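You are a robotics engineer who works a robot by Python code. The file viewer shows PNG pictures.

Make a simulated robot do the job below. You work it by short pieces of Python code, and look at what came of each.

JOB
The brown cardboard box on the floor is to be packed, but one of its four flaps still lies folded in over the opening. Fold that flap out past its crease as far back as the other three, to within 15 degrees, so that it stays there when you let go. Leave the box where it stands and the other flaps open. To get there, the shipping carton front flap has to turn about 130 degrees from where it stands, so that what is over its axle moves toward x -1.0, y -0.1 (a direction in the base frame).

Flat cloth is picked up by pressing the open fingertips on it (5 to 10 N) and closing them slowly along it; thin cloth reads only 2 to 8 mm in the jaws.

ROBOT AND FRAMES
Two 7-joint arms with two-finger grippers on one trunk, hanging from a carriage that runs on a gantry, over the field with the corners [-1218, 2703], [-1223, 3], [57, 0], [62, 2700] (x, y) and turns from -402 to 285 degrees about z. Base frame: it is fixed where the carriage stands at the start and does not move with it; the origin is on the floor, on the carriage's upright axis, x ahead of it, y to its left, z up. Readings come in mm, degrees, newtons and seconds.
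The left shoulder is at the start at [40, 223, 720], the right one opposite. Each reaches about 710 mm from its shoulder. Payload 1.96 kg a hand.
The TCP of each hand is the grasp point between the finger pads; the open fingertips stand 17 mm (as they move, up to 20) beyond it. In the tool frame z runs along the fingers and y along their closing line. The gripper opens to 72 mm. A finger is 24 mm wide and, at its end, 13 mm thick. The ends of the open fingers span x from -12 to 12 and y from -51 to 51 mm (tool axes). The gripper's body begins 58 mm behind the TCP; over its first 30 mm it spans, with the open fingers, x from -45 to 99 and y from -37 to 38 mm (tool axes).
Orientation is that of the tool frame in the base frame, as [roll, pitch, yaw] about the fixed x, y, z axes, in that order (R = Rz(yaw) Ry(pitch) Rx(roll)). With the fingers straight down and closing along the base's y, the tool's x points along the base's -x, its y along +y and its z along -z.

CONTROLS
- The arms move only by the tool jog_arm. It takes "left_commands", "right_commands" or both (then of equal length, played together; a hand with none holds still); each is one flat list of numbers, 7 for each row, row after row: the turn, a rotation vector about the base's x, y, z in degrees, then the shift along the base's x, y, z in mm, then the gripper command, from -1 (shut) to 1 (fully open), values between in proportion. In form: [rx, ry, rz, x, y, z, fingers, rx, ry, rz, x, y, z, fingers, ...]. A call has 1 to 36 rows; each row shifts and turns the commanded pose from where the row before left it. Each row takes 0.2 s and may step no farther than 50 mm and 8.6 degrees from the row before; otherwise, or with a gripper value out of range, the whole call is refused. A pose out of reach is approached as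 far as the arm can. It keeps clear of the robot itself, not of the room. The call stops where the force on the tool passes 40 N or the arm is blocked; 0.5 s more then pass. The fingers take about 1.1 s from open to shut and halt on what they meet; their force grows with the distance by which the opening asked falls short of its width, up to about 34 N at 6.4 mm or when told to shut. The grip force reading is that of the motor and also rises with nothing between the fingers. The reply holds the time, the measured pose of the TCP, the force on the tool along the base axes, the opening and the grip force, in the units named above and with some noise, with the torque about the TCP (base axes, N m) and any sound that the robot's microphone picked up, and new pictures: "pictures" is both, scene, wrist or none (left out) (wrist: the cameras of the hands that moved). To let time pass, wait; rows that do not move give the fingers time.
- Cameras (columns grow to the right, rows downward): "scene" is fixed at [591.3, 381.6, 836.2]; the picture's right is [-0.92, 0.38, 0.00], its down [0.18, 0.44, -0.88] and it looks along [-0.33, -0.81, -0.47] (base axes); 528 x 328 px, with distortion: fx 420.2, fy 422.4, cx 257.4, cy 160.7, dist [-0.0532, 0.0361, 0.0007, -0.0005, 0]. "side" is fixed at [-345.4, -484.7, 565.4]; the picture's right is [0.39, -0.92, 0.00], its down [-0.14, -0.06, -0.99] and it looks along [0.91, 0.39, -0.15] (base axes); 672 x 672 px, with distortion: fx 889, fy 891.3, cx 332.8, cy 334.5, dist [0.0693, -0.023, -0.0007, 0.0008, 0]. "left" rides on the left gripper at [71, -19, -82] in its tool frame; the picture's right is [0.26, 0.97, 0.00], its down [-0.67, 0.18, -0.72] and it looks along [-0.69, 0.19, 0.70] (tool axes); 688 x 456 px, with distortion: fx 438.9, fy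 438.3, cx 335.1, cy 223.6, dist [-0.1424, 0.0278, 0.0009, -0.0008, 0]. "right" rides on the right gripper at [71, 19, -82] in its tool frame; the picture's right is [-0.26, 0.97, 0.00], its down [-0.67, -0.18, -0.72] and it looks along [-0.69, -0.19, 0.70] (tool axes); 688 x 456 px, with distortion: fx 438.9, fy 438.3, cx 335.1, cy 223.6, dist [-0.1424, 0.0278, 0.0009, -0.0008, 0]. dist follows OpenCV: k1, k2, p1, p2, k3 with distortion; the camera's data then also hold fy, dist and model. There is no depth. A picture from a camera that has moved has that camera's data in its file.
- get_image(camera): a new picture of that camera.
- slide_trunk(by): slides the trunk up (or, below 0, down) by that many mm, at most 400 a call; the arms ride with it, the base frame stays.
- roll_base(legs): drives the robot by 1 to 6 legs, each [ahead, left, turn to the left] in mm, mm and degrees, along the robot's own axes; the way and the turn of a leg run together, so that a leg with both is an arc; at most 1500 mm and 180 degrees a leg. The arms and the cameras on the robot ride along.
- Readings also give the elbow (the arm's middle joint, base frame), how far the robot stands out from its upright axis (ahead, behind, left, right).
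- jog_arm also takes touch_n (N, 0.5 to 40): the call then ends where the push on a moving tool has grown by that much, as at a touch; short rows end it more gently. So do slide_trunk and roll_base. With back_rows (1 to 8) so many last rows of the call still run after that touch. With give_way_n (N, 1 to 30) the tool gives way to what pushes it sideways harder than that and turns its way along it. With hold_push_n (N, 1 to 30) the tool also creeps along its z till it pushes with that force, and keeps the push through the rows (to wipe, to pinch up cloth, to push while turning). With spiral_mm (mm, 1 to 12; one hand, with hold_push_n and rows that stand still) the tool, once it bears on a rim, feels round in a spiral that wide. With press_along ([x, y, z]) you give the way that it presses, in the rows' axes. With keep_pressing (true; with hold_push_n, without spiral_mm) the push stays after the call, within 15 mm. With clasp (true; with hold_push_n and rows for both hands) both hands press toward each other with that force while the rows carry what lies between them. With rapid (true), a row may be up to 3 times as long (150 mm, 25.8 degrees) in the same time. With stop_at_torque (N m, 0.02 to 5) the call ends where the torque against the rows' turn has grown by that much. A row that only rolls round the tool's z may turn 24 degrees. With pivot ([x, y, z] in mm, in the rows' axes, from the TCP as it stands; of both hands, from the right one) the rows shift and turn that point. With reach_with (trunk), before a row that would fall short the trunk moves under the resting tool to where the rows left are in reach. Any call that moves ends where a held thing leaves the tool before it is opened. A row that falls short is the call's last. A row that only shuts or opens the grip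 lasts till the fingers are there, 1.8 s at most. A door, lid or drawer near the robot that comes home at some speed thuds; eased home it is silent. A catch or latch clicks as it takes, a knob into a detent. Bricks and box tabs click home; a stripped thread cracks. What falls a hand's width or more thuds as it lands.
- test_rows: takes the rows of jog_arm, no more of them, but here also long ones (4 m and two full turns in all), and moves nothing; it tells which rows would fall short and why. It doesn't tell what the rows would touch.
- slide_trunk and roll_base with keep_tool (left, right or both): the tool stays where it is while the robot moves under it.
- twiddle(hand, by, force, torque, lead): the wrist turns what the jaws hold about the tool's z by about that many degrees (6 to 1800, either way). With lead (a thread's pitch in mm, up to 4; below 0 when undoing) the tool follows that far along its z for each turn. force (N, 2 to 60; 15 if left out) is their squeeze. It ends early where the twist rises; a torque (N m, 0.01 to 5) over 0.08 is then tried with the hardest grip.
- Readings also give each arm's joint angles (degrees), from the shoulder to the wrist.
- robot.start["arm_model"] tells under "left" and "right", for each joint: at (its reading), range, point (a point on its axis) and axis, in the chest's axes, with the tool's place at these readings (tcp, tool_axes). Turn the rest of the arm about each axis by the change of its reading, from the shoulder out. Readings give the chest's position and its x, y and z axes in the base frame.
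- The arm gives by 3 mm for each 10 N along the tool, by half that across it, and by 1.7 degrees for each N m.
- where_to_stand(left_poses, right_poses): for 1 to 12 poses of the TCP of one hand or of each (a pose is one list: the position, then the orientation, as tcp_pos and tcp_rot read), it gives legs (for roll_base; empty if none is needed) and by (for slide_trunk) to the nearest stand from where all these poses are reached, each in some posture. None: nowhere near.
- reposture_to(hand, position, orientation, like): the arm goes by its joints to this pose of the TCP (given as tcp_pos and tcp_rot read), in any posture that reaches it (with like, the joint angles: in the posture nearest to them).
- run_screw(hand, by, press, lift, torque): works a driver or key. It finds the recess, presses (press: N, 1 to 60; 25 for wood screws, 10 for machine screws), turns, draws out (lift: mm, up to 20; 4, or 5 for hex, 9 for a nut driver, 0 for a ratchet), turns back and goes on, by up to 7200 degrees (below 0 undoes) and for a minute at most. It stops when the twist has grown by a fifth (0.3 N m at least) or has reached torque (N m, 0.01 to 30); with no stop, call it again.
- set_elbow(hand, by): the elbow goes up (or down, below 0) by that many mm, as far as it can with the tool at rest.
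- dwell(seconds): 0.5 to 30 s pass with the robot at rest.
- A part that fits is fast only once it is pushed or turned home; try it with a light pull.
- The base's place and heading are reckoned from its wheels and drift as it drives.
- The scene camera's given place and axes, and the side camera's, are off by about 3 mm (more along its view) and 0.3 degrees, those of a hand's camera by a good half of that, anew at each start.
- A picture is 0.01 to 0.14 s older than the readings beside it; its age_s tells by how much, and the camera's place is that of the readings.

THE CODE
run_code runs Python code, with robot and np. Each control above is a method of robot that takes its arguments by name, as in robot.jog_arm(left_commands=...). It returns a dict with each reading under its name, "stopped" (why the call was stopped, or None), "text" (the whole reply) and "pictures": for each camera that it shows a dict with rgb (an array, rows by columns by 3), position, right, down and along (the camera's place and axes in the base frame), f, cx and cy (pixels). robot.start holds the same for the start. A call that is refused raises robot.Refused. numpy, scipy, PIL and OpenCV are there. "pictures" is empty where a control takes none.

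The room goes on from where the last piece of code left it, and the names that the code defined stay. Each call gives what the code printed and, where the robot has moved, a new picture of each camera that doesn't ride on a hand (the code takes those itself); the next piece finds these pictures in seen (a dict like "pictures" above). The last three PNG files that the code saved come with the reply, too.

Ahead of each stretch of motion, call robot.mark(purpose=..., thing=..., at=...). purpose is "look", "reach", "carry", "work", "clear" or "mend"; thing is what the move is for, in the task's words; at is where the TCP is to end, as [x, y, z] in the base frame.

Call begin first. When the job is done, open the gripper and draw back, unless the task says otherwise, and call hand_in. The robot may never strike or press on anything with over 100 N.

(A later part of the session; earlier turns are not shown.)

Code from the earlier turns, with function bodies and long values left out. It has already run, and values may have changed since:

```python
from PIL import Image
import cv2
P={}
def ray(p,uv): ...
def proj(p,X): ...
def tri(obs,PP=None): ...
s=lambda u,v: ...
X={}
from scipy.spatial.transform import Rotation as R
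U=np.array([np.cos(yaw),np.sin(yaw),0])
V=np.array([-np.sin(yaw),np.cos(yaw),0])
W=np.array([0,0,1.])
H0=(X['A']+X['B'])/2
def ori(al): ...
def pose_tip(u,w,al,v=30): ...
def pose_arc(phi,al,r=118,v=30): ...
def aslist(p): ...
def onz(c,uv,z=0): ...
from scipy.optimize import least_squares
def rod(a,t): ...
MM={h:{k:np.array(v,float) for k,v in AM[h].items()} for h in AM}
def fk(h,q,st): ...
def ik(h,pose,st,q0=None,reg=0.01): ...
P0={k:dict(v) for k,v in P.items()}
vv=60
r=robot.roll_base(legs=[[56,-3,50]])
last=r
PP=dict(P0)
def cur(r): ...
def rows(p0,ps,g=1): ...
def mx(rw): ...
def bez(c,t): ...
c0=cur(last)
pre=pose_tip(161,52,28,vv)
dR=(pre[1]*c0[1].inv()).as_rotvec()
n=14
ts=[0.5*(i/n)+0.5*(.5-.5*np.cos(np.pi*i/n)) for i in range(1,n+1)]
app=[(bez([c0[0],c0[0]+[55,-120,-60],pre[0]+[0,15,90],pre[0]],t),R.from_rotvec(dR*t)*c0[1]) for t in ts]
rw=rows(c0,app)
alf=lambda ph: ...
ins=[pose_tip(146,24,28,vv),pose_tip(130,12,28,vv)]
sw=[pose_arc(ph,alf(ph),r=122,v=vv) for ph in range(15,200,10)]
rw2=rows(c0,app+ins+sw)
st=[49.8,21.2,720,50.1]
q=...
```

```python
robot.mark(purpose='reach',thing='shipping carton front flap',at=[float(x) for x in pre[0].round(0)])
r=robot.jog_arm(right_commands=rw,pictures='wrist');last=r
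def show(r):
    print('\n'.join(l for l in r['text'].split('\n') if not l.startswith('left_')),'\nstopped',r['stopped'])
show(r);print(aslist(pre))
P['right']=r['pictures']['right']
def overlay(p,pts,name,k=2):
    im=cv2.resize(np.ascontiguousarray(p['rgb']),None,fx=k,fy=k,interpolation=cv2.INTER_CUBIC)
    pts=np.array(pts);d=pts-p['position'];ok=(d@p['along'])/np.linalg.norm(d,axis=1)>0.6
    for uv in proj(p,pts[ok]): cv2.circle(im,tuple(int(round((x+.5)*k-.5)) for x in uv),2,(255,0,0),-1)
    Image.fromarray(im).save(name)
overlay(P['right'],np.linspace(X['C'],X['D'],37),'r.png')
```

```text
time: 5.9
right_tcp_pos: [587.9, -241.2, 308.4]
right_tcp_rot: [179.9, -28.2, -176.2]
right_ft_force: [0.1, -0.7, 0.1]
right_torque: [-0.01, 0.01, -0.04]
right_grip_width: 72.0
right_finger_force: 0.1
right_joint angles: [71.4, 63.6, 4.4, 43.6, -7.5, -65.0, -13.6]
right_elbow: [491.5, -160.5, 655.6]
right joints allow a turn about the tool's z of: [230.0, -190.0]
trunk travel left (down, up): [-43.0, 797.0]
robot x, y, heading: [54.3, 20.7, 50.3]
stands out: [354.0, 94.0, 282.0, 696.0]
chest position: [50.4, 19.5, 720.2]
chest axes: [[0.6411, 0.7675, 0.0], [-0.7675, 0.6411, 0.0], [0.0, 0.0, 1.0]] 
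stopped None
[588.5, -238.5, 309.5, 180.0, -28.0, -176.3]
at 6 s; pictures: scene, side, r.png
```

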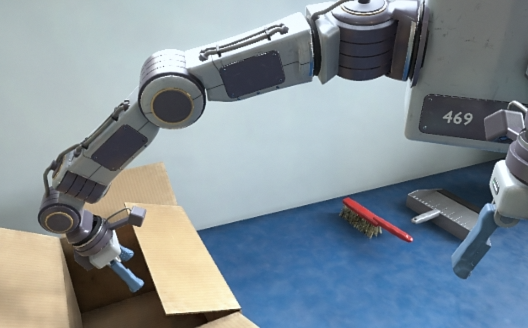

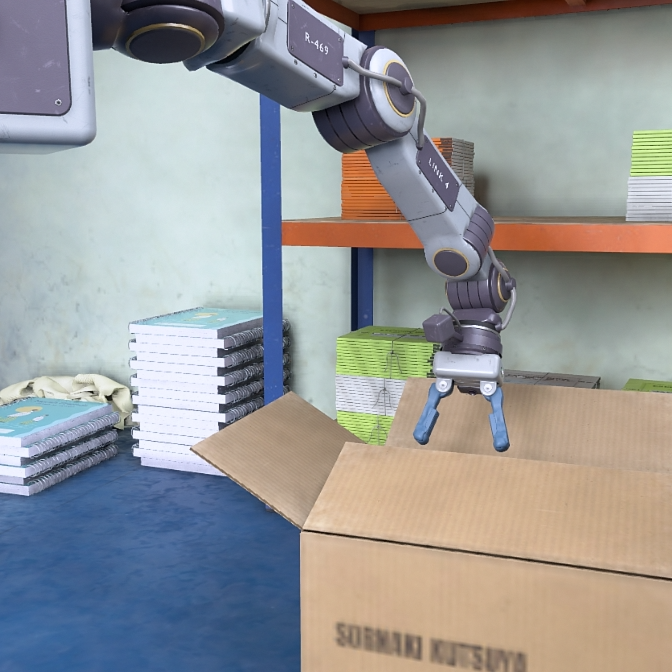

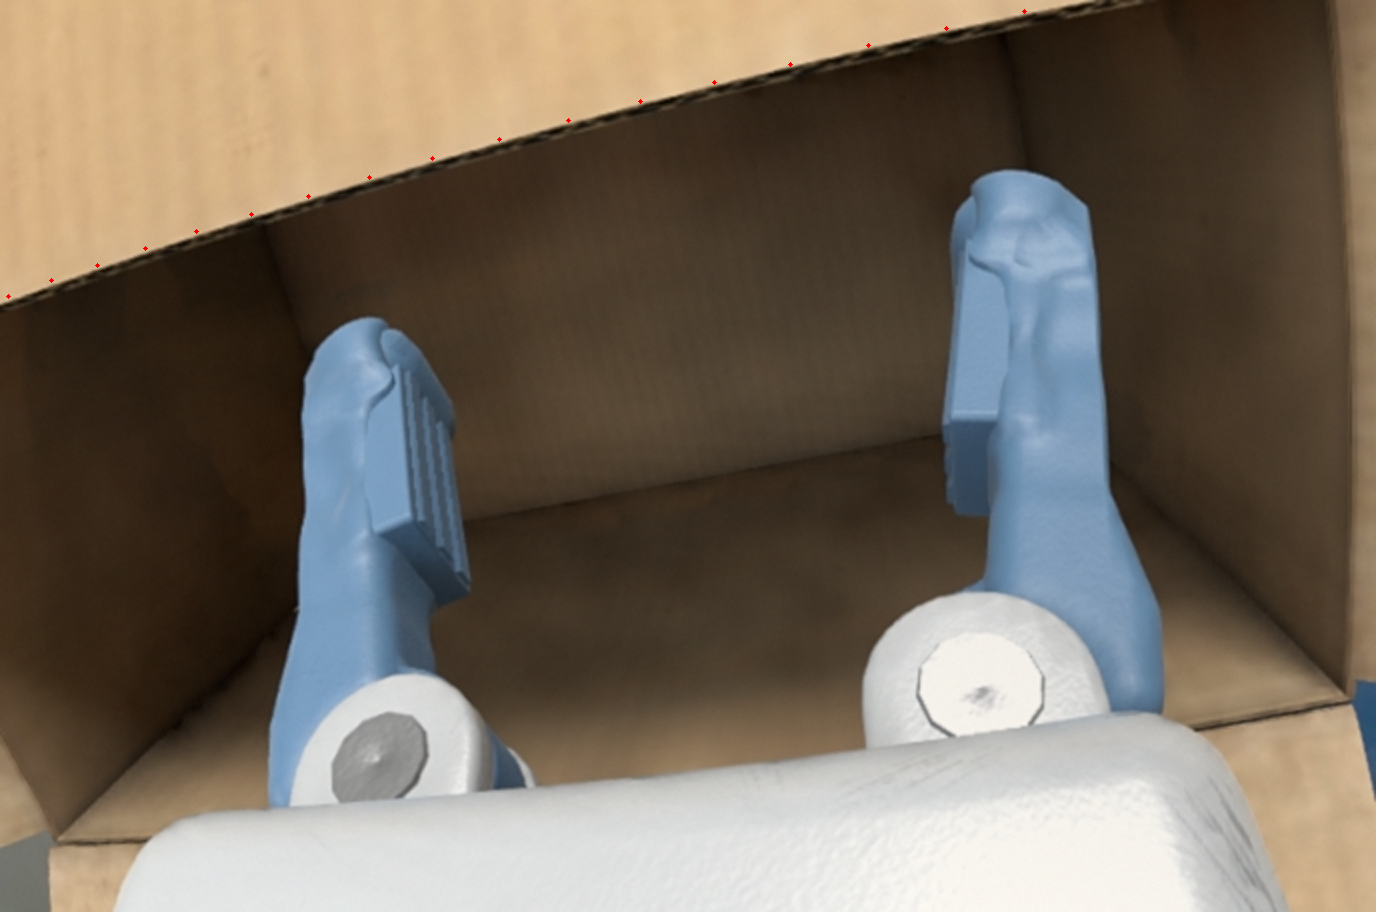

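```python
c0=cur(last)
ps=[pose_tip(155,37,28,vv-2),pose_tip(146,20,28,vv-2),pose_tip(135,11,28,vv-2),pose_tip(126,14,28,vv-2)]
vv=58
for ph,rr in ((11,124),(17,122.5),(24,121),(31,120),(38,120),(46,120),(54,120),(62,120),(70,120),(77,120)):
    ps.append(pose_arc(ph,alf(ph),r=rr,v=vv))
rw=rows(c0,ps);print(mx(rw));t=robot.test_rows(right_commands=rw)['text'];print(t)
assert 'every row' in t
robot.mark(purpose='work',thing='shipping carton front flap',at=[float(x) for x in ps[-1][0].round(0)])
r=robot.jog_arm(right_commands=rw,pictures='wrist');last=r;show(r);print(aslist(ps[-1]))
P['right']=r['pictures']['right'];Image.fromarray(P['right']['rgb']).save('r.png')
```

```text
(14, np.float64(1.8), np.float64(19.2))
every row is in reach
time: 9.3
right_tcp_pos: [452.7, -248.3, 375.8]
right_tcp_rot: [-179.7, -19.2, -176.3]
right_ft_force: [-0.1, -0.9, 0.5]
right_torque: [-0.01, -0.04, 0.0]
right_grip_width: 72.0
right_finger_force: 0.0
right_joint angles: [131.6, 54.4, -57.4, 109.4, -11.7, -22.1, -24.5]
right_elbow: [490.6, -152.8, 794.8]
right joints allow a turn about the tool's z of: [210.0, -160.0]
trunk travel left (down, up): [-43.0, 797.0]
robot x, y, heading: [54.3, 20.7, 50.3]
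stands out: [354.0, 94.0, 282.0, 573.0]
chest position: [50.2, 19.5, 720.2]
chest axes: [[0.6411, 0.7675, -0.0001], [-0.7675, 0.6411, 0.0001], [0.0001, 0.0, 1.0]] 
stopped None
[452.7, -249.3, 375.5, 180.0, -19.6, -176.3]
at 9 s; pictures: scene, side, r.png
```

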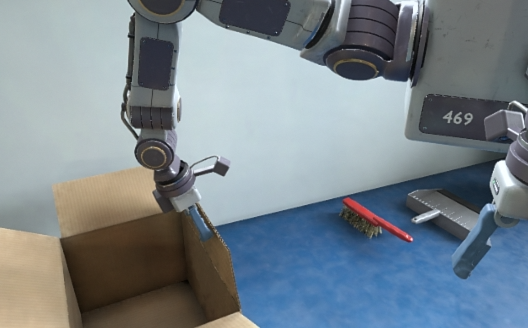

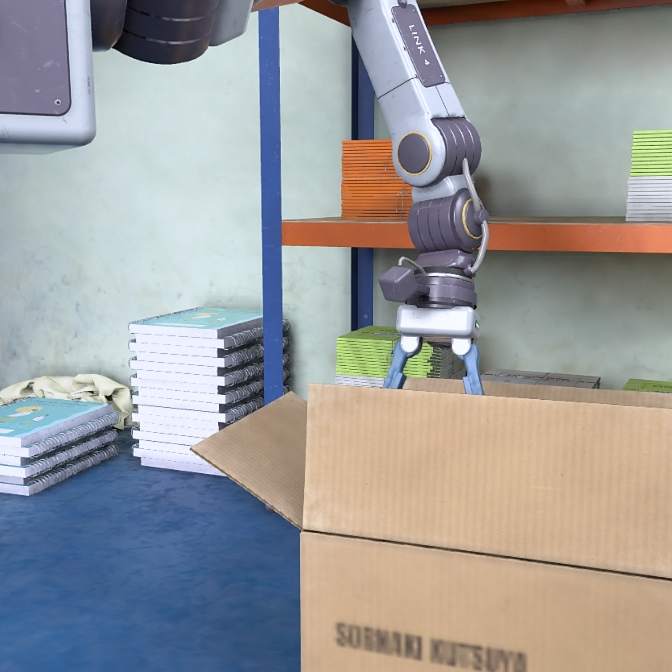

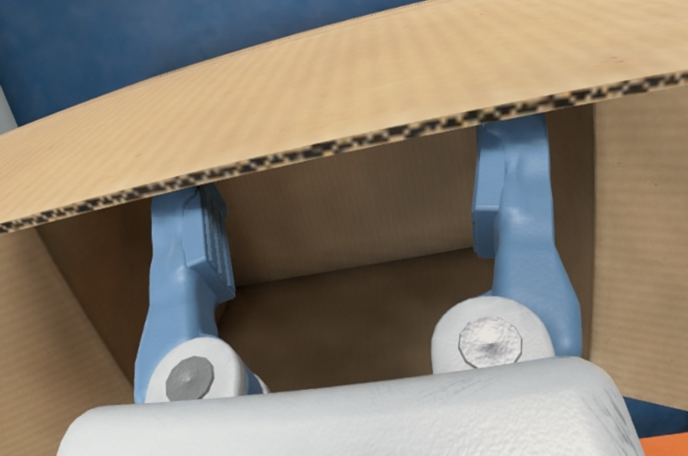

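```python
c0=cur(last)
ps=[pose_arc(ph,alf(ph),r=120,v=vv) for ph in (83,91,100,109,118,127,136,145,153,161,167,172,176)]
rw=rows(c0,ps);print(mx(rw));t=robot.test_rows(right_commands=rw)['text'];print(t)
assert 'every row' in t
robot.mark(purpose='work',thing='shipping carton front flap',at=[float(x) for x in ps[-1][0].round(0)])
r=robot.jog_arm(right_commands=rw+[0,0,0,0,0,0,1]*4,pictures='wrist');last=r;show(r);print(aslist(ps[-1]))
P['right']=r['pictures']['right'];Image.fromarray(P['right']['rgb']).save('r.png')
def fan(c,name,k=2):
    p=robot.get_image(camera=c)['pictures'][c];P[c]=p
    im=cv2.resize(np.ascontiguousarray(p['rgb']),None,fx=k,fy=k,interpolation=cv2.INTER_CUBIC)
    for v in (180.5,-180.5):
        for th in range(120,211,10):
            uv=proj(p,H0+v*V+143*(np.cos(np.radians(th))*U+np.sin(np.radians(th))*W))[0]
            if abs(uv).max()>1500: continue
            q=tuple(int(round((x+.5)*k-.5)) for x in uv)
            cv2.circle(im,q,2,(255,0,0),-1);cv2.putText(im,str(th),(q[0]-40,q[1]+4),0,.45,(255,255,0),1)
    Image.fromarray(im).save(name)
fan('side','s.png');fan('scene','sc.png',3)
```

```text
(13, np.float64(2.0), np.float64(19.4))
every row is in reach
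time: 12.7
right_tcp_pos: [299.3, -260.7, 271.6]
right_tcp_rot: [-179.9, -2.2, -176.1]
right_ft_force: [-4.9, -1.3, 11.4]
right_mean force: [-5.33, -1.02, 13.07]
right_torque: [0.02, 0.19, 0.01]
right_grip_width: 72.0
right_finger_force: 0.2
right_joint angles: [132.9, 93.5, -65.6, 116.0, -23.4, 25.0, -56.2]
right_elbow: [431.5, -274.5, 683.5]
right joints allow a turn about the tool's z of: [230.0, -110.0]
trunk travel left (down, up): [-43.0, 797.0]
robot x, y, heading: [54.4, 20.7, 50.3]
stands out: [352.0, 110.0, 282.0, 542.0]
chest position: [48.9, 20.8, 721.7]
chest axes: [[0.641, 0.7675, -0.0009], [-0.7675, 0.641, 0.0002], [0.0007, 0.0006, 1.0]] 
stopped None
[301.0, -259.1, 267.9, 180.0, -1.4, -176.3]
at 13 s; pictures: scene, side, r.png, s.png, sc.png
```

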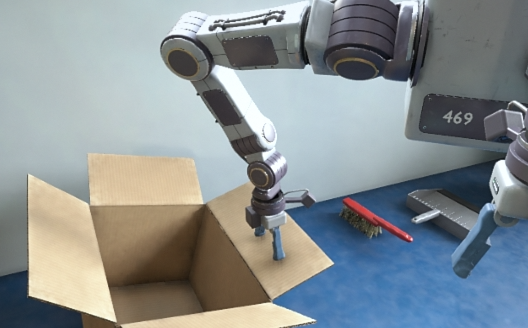

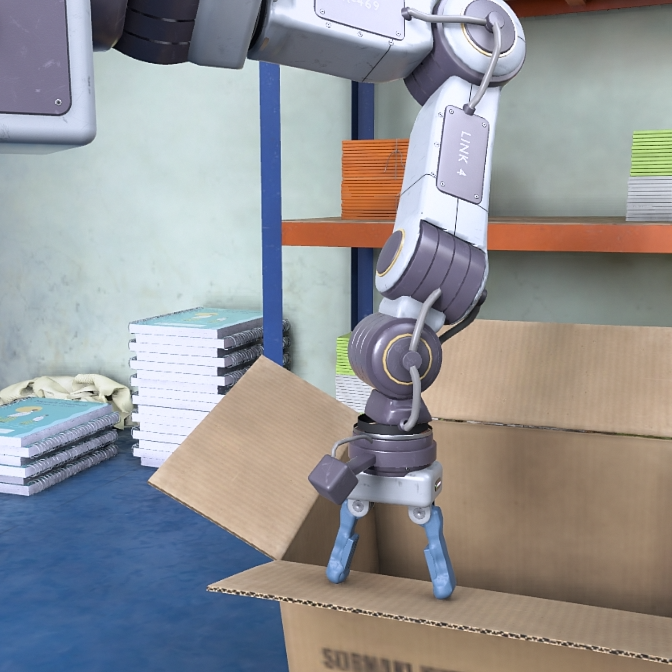

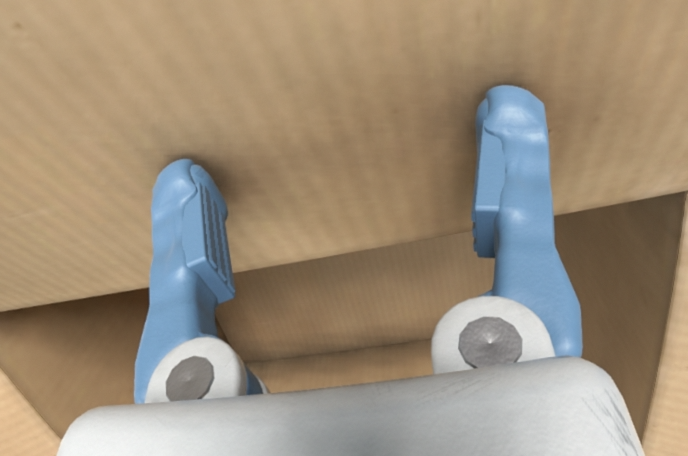

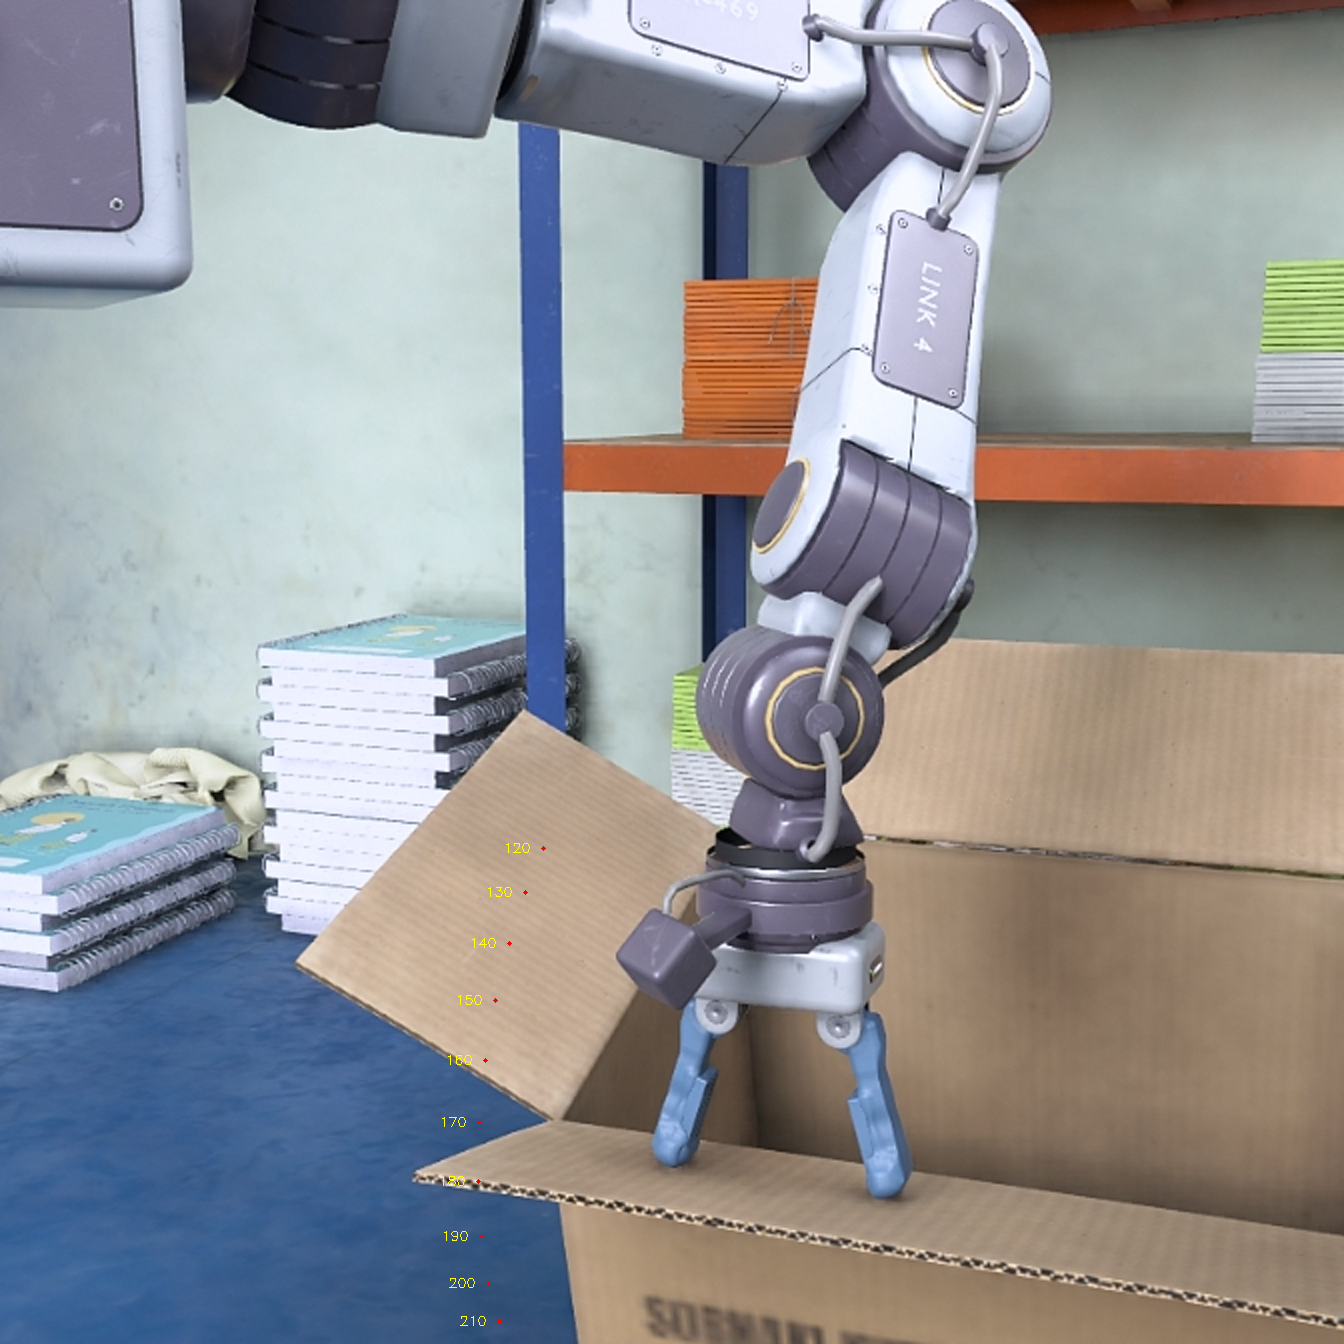

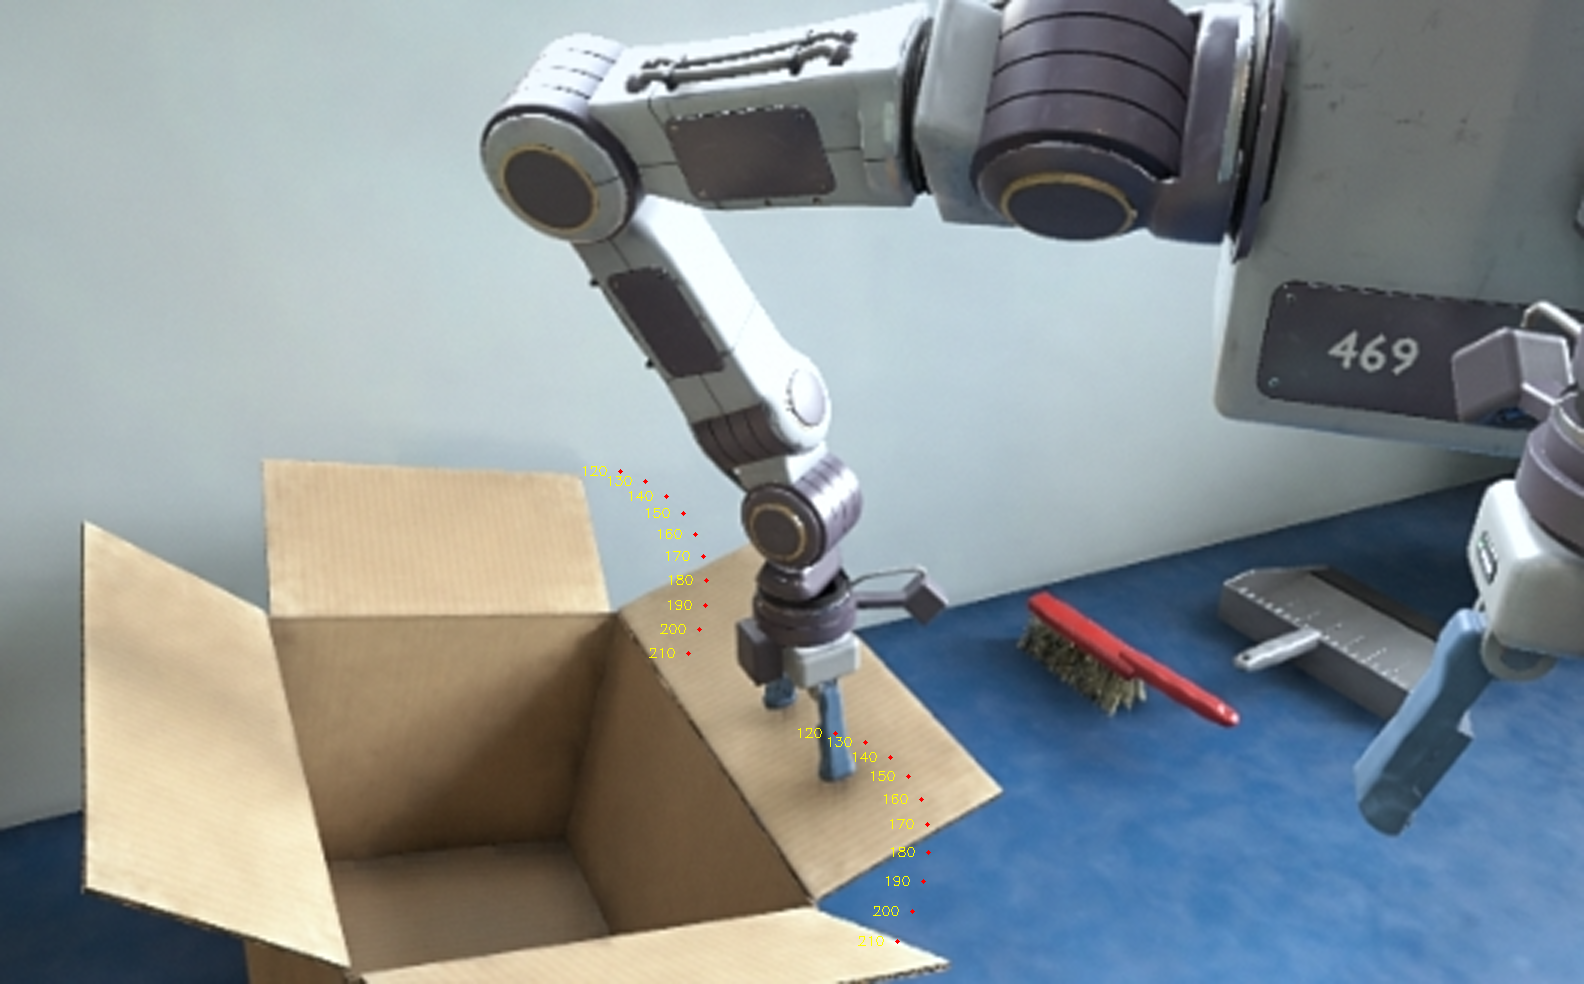

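```python
s2=lambda u,v:((u+.5)/2-.5,(v+.5)/2-.5)
B0=np.stack([U,V,W],1)
loc={k:(X[k]-H0)@B0 for k in X};loc['F']=np.array([281,182,1.]);loc['K']=np.array([409,182,71.])
piv=H0*[1,1,0]
def flap_pt(th,v): return np.array([143*np.cos(np.radians(th)),v,143*np.sin(np.radians(th))])
def world(l,x): return piv+B0@(x[:3]+R.from_rotvec(x[3:6],degrees=True).apply(l+[0,0,H0[2]]))
def fitbox(obs):
    def f(x):
        L=dict(loc,C=flap_pt(x[6],180.5),D=flap_pt(x[6],-180))
        return np.concatenate([proj(P[c],world(L[k],x))[0]-uv for k,c,uv in obs])
    s_=least_squares(f,[0,0,0,0,-10,0,150.]);print(s_.x.round(1),s_.fun.round(1));return s_.x
xb=fitbox([('A','scene',s(815,901)),('A','side',s2(556,1121)),('B','scene',s(618,611)),('C','scene',s(1002,791)),('C','side',s2(414,1176)),
('E','scene',s(270,617)),('F','scene',s(350,968)),('G','scene',s(949,964)),('G','side',s2(297,963)),('H','side',s2(524,710)),('I','scene',s(581,477)),('J','scene',s(263,460)),('K','scene',s(84,888))])
tip=cur(last)[0]+17*cur(last)[1].as_matrix()[:,2]
lt=R.from_rotvec(xb[3:6],degrees=True).inv().apply((tip-piv)@B0-xb[:3])-[0,0,H0[2]]
print(lt,np.hypot(lt[0],lt[2]),np.degrees(np.arctan2(lt[2],lt[0])))
```

```text
[ 3.300e+00 -9.000e-01  5.000e-01  1.000e-01 -1.570e+01 -3.000e-01
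  1.499e+02] [ 0.3  1.1 -0.8  1.6  0.6 -0.3  0.7  0.5 -0.1 -0.2 -0.6 -1.1  1.6  0.3
 -0.1 -0.8  1.8 -0.8 -0.4 -0.8 -0.7  0.   0.4 -0.4 -1.   0.5]
[-51.71730688  57.35147085  35.97186254] 62.9972596694429 145.1795383714197
at 13 s; pictures: none, as the robot has not moved
```

```python
c0=cur(last)
er=np.array([np.cos(np.radians(150)),0,np.sin(np.radians(150))]);en=np.array([er[2],0,-er[0]])
zt=c0[1].as_matrix()[:,2]
ps=[];n=15
for i in range(1,n+1):
    t=i/n;t=0.6*t+0.4*np.sin(t*np.pi/2)
    x=xb.copy();x[3:6]*=(1-t)
    ps.append((world(lt+er*34*t**0.8,x)-17*zt,c0[1]))
pe=ps[-1][0];d=B0@en*0.8+W*0.2;d/=np.linalg.norm(d)
for k in (2.5,5,8,13,21,30,36): ps.append((pe+d*k,c0[1]))
rw=rows(c0,ps);print(mx(rw));print(np.array(rw).reshape(-1,7)[:,3:6].round(1).tolist())
t=robot.test_rows(right_commands=rw)['text'];print(t);assert 'every row' in t
robot.mark(purpose='mend',thing='brown cardboard box',at=[float(x) for x in ps[-1][0].round(0)])
r=robot.jog_arm(right_commands=rw,pictures='wrist');last=r;show(r);print(aslist(ps[-1]))
P['right']=r['pictures']['right'];Image.fromarray(P['right']['rgb']).save('r.png')
fan('side','s.png');fan('scene','sc.png',3)
```

```text
(22, np.float64(0.0), np.float64(9.0))
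[[1.3, 0.1, 4.0], [2.5, 0.2, 3.7], [2.9, 0.2, 3.5], [3.1, 0.2, 3.4], [3.3, 0.2, 3.3], [3.4, 0.2, 3.1], [3.4, 0.2, 3.0], [3.4, 0.2, 2.8], [3.3, 0.2, 2.6], [3.2, 0.2, 2.4], [3.1, 0.2, 2.3], [3.0, 0.2, 2.1], [2.8, 0.2, 1.9], [2.6, 0.2, 1.7], [2.4, 0.2, 1.5], [1.0, 0.1, 2.3], [1.0, 0.1, 2.3], [1.2, 0.1, 2.7], [2.0, 0.1, 4.6], [3.3, 0.2, 7.3], [3.7, 0.2, 8.2], [2.4, 0.2, 5.5]]
every row is in reach
time: 17.5
right_tcp_pos: [358.7, -256.0, 343.0]
right_tcp_rot: [-180.0, -1.8, -176.4]
right_ft_force: [0.8, -0.2, 0.2]
right_torque: [-0.02, -0.05, 0.03]
right_grip_width: 72.0
right_finger_force: 0.1
right_joint angles: [133.9, 70.4, -72.0, 127.0, -29.3, 17.6, -47.2]
right_elbow: [475.8, -214.9, 758.8]
right joints allow a turn about the tool's z of: [220.0, -130.0]
trunk travel left (down, up): [-43.0, 797.0]
robot x, y, heading: [54.4, 20.7, 50.3]
stands out: [354.0, 94.0, 282.0, 537.0]
chest position: [49.9, 19.8, 720.0]
chest axes: [[0.6411, 0.7675, 0.0001], [-0.7675, 0.6411, -0.0001], [-0.0001, 0.0, 1.0]] 
stopped None
[357.8, -256.9, 345.8, -179.9, -2.2, -176.1]
at 18 s; pictures: scene, side, r.png, s.png, sc.png
```

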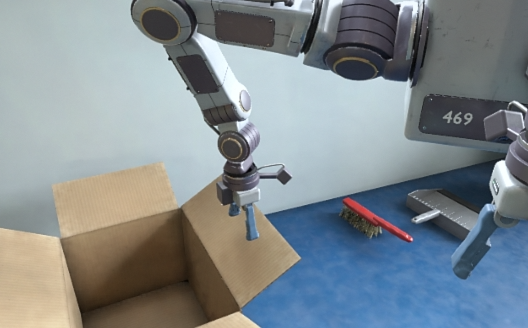

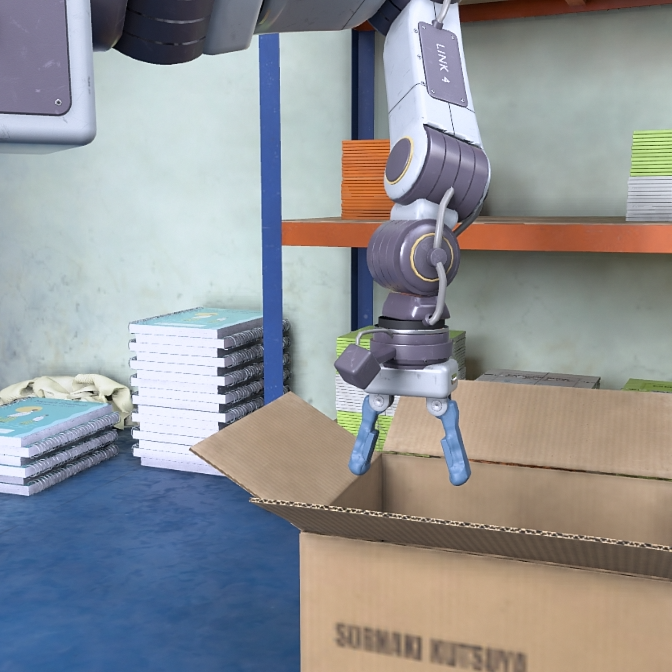

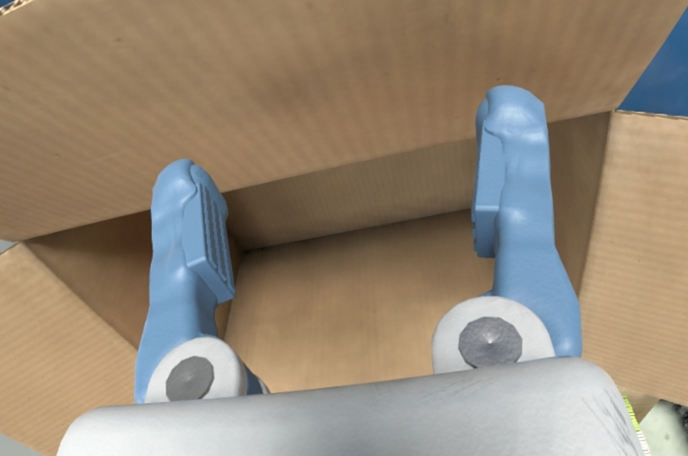

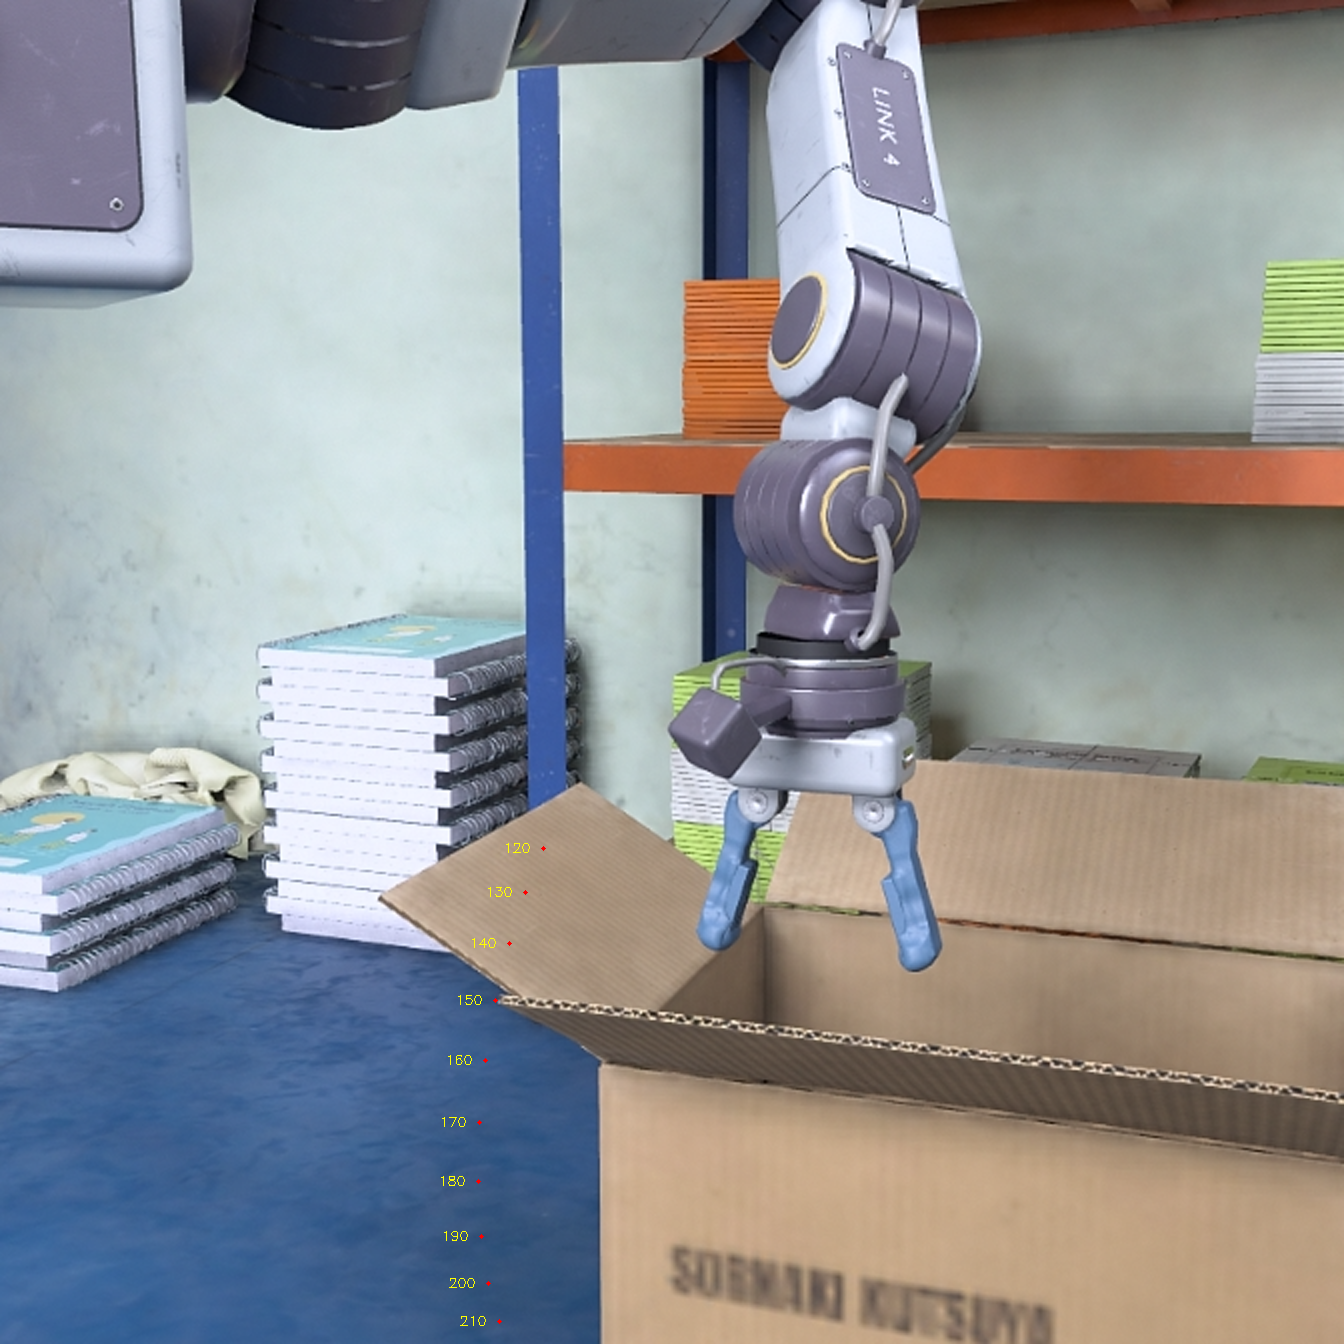

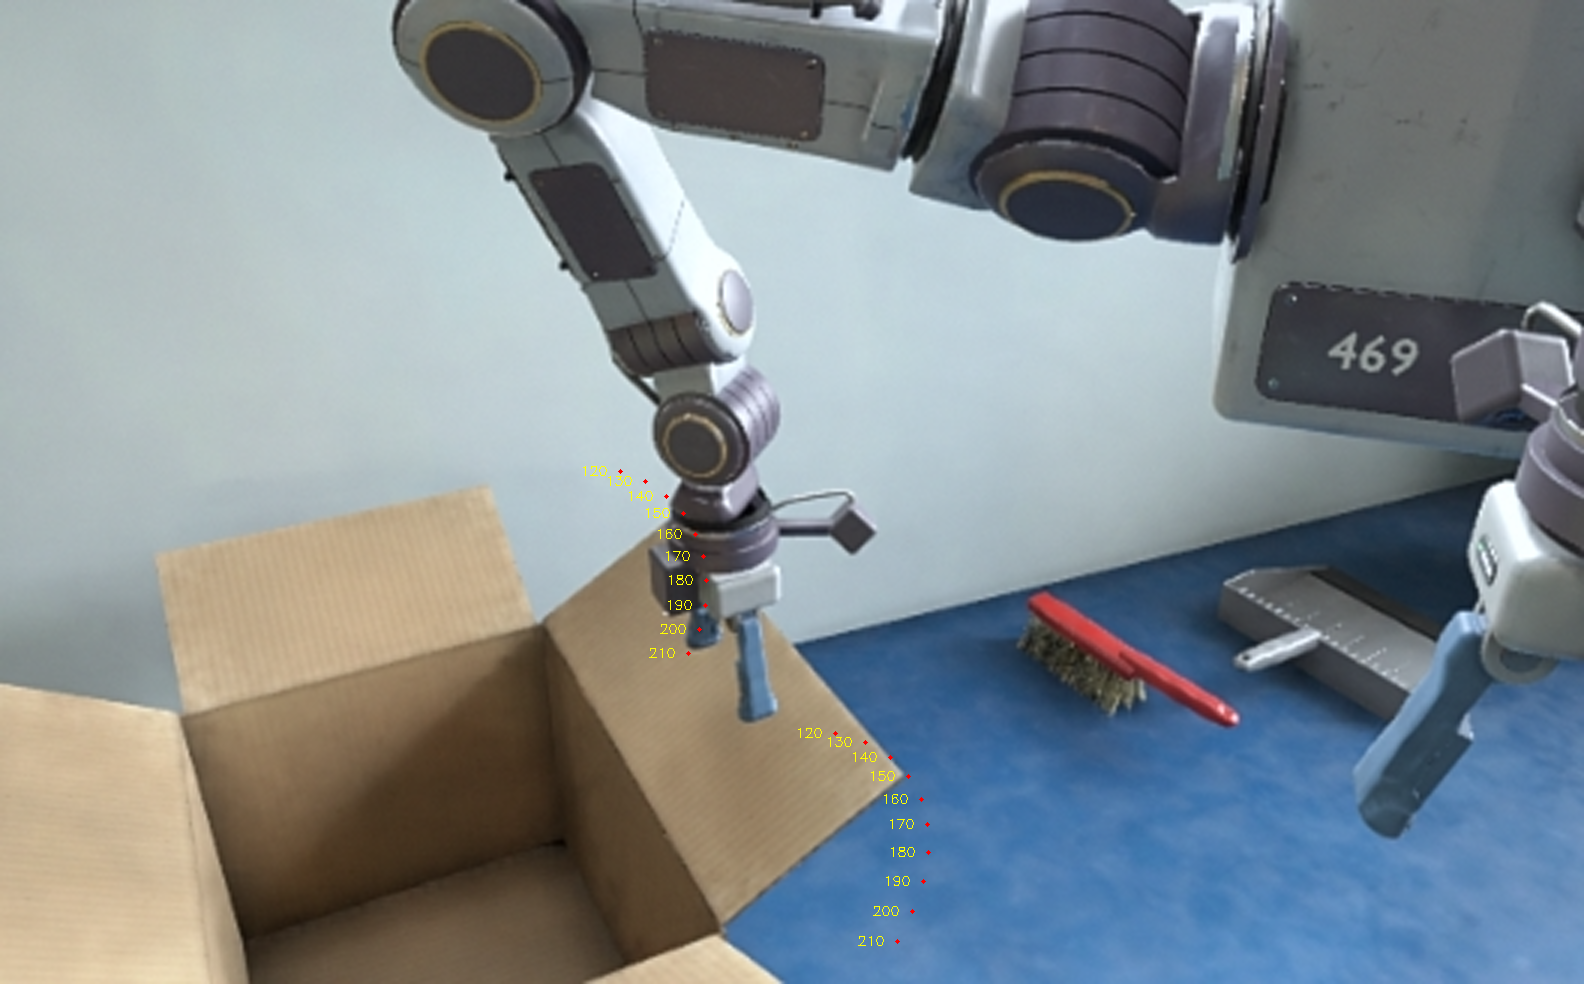

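```python
c0=cur(last)
goal=np.array([415,-250,480.]);n=6
ps=[(c0[0]+(goal-c0[0])*(0.5*i/n+0.25*(1-np.cos(np.pi*i/n))),c0[1]) for i in range(1,n+1)]
rw=rows(c0,ps);t=robot.test_rows(right_commands=rw)['text'];print(mx(rw),t);assert 'every row' in t
robot.mark(purpose='clear',thing='shipping carton front flap',at=goal.tolist())
r=robot.jog_arm(right_commands=rw)
r=robot.dwell(seconds=1.0);last=r;show(r)
fan('side','s.png');fan('scene','sc.png',3)
```

```text
(6, np.float64(0.0), np.float64(30.9)) every row is in reach
time: 20.3
right_tcp_pos: [415.9, -248.9, 478.9]
right_tcp_rot: [-179.9, -1.6, -176.3]
right_ft_force: [0.0, -0.1, -0.6]
right_mean force: [0.09, -0.22, -0.16]
right_torque: [0.02, 0.02, 0.01]
right_grip_width: 72.0
right_finger_force: 0.2
right_joint angles: [136.7, 35.7, -91.8, 137.4, -43.5, -7.1, -40.0]
right_elbow: [467.8, -99.7, 863.2]
trunk travel left (down, up): [-43.0, 797.0]
robot x, y, heading: [54.4, 20.7, 50.3]
stands out: [354.0, 94.0, 282.0, 500.0]
chest position: [49.8, 19.8, 720.0]
chest axes: [[0.6411, 0.7675, 0.0], [-0.7675, 0.6411, 0.0], [0.0, 0.0, 1.0]] 
stopped None
at 20 s; pictures: scene, side, s.png, sc.png
```

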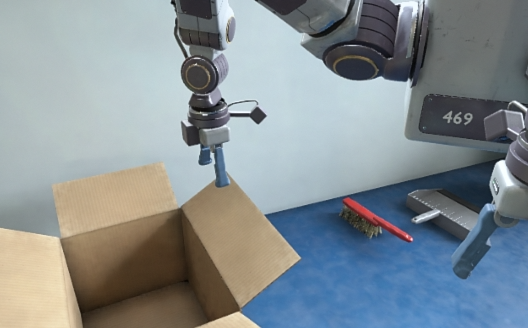

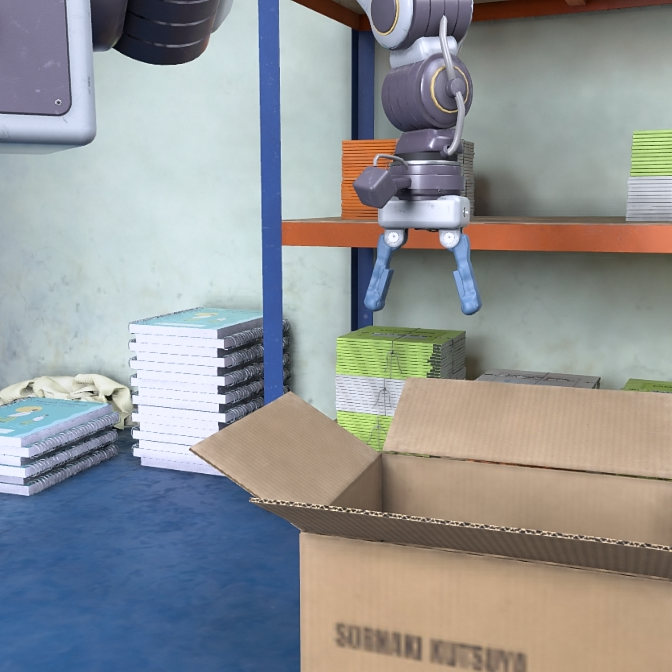

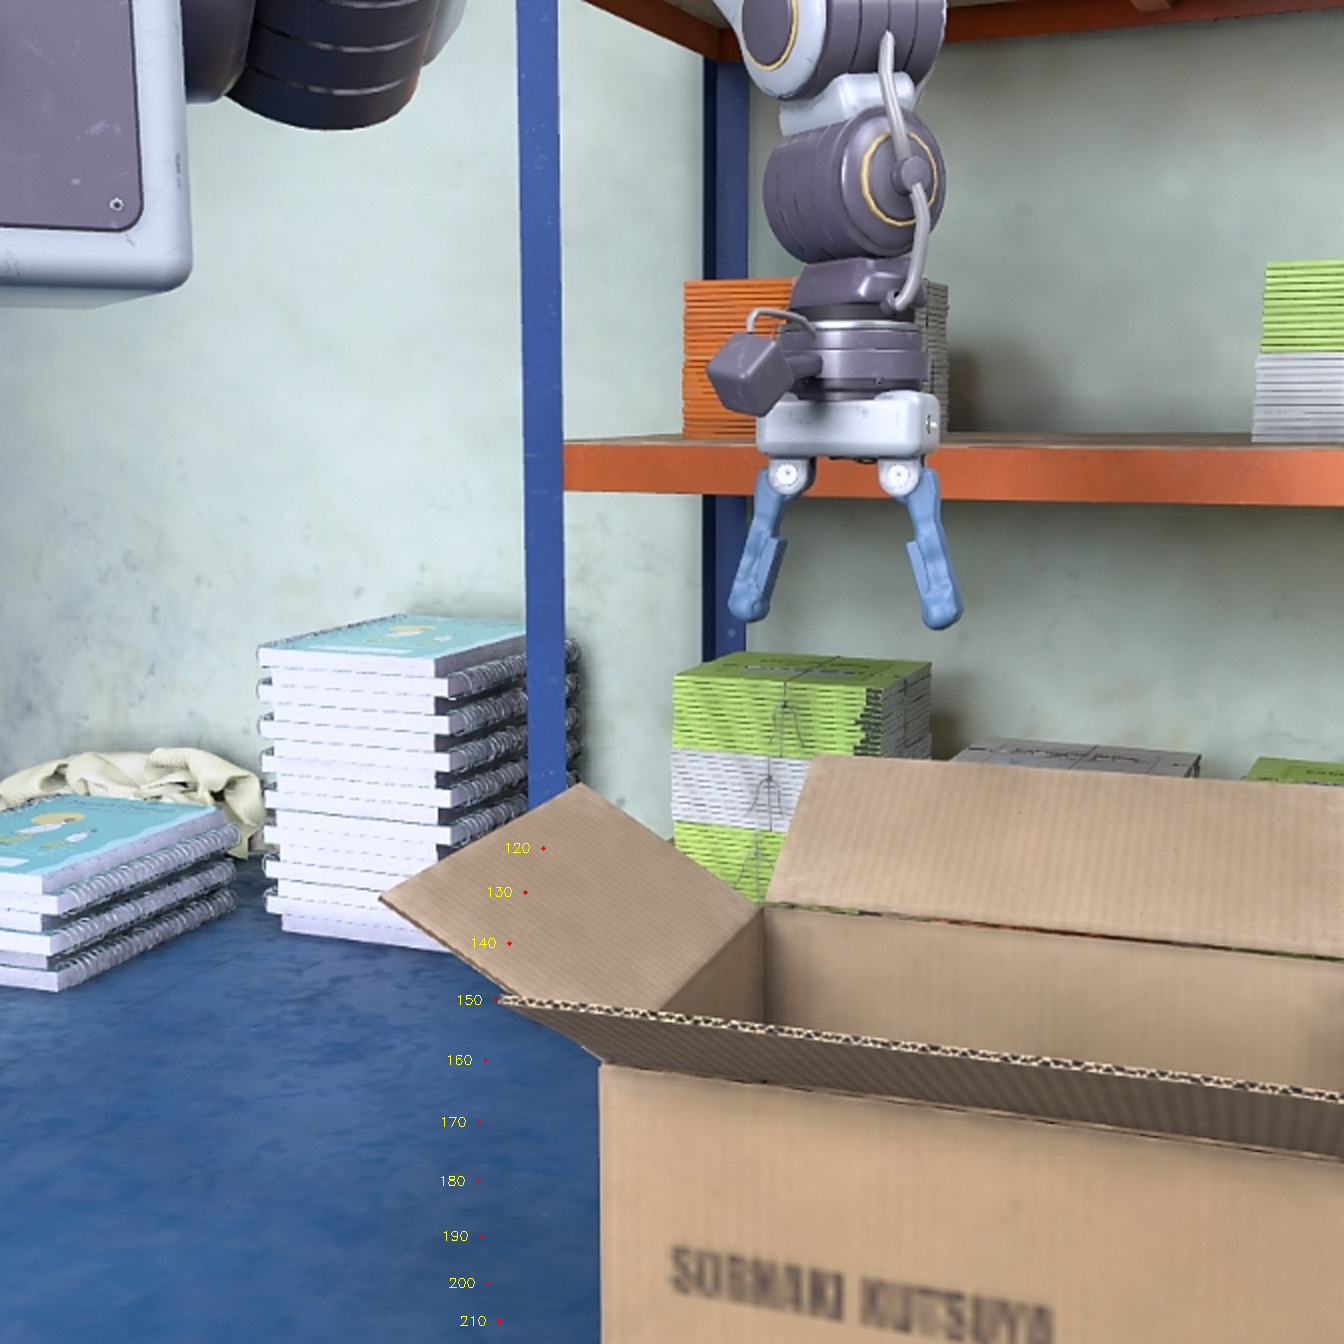

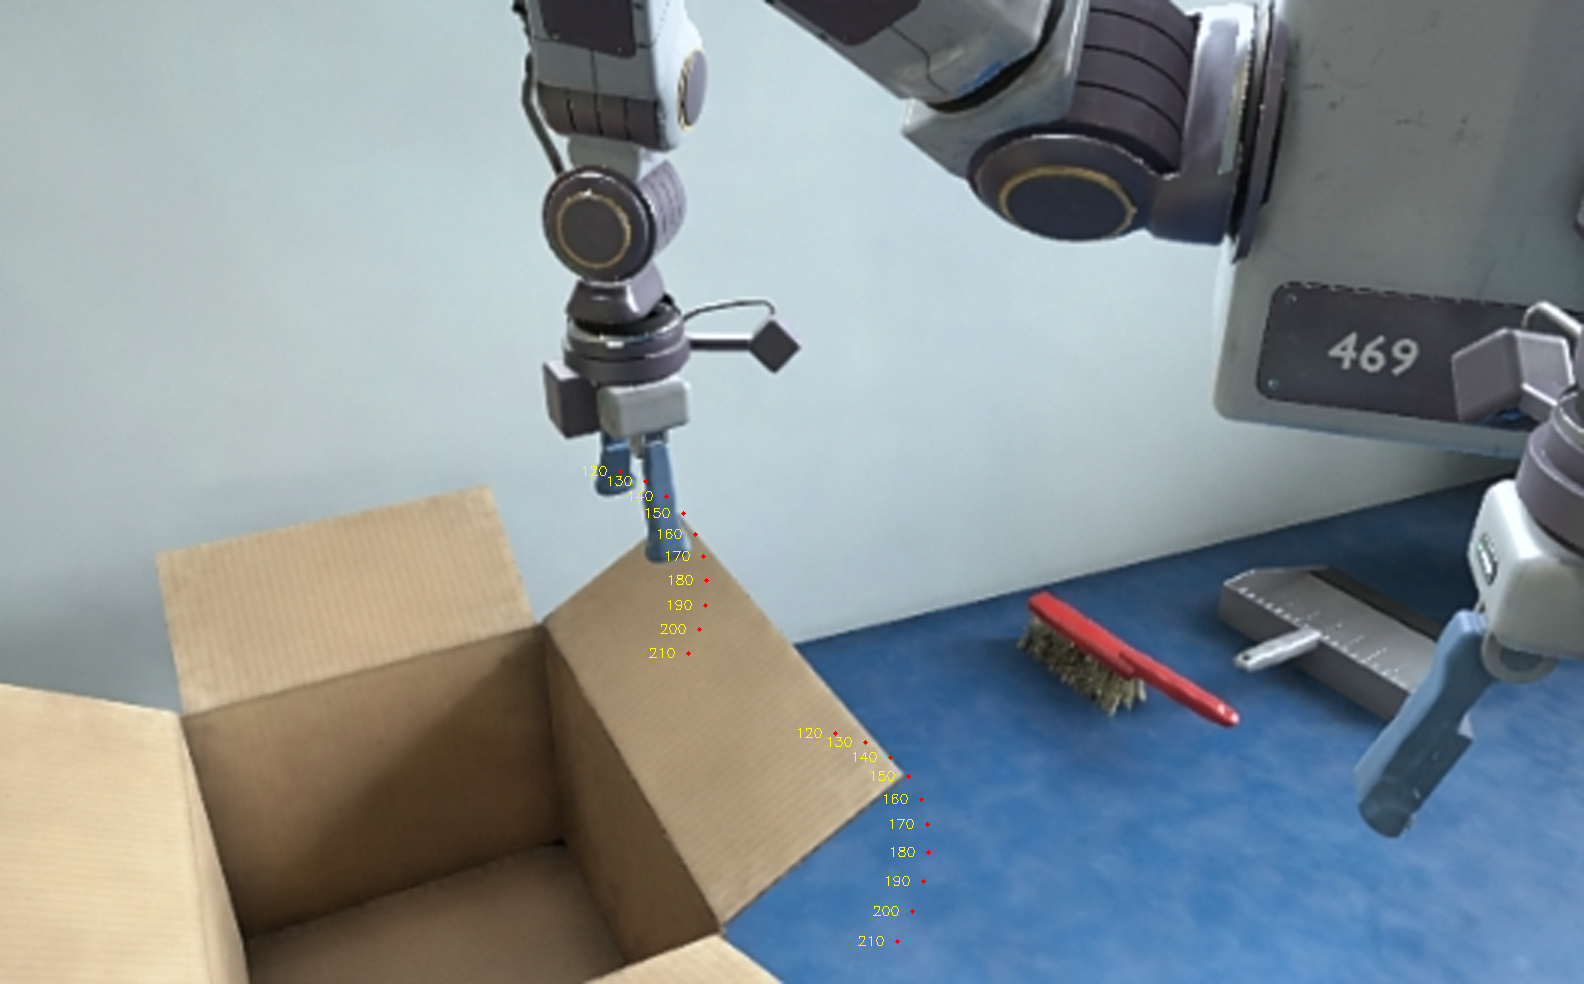

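Request:
hand_in()

```text
Handed in.
```

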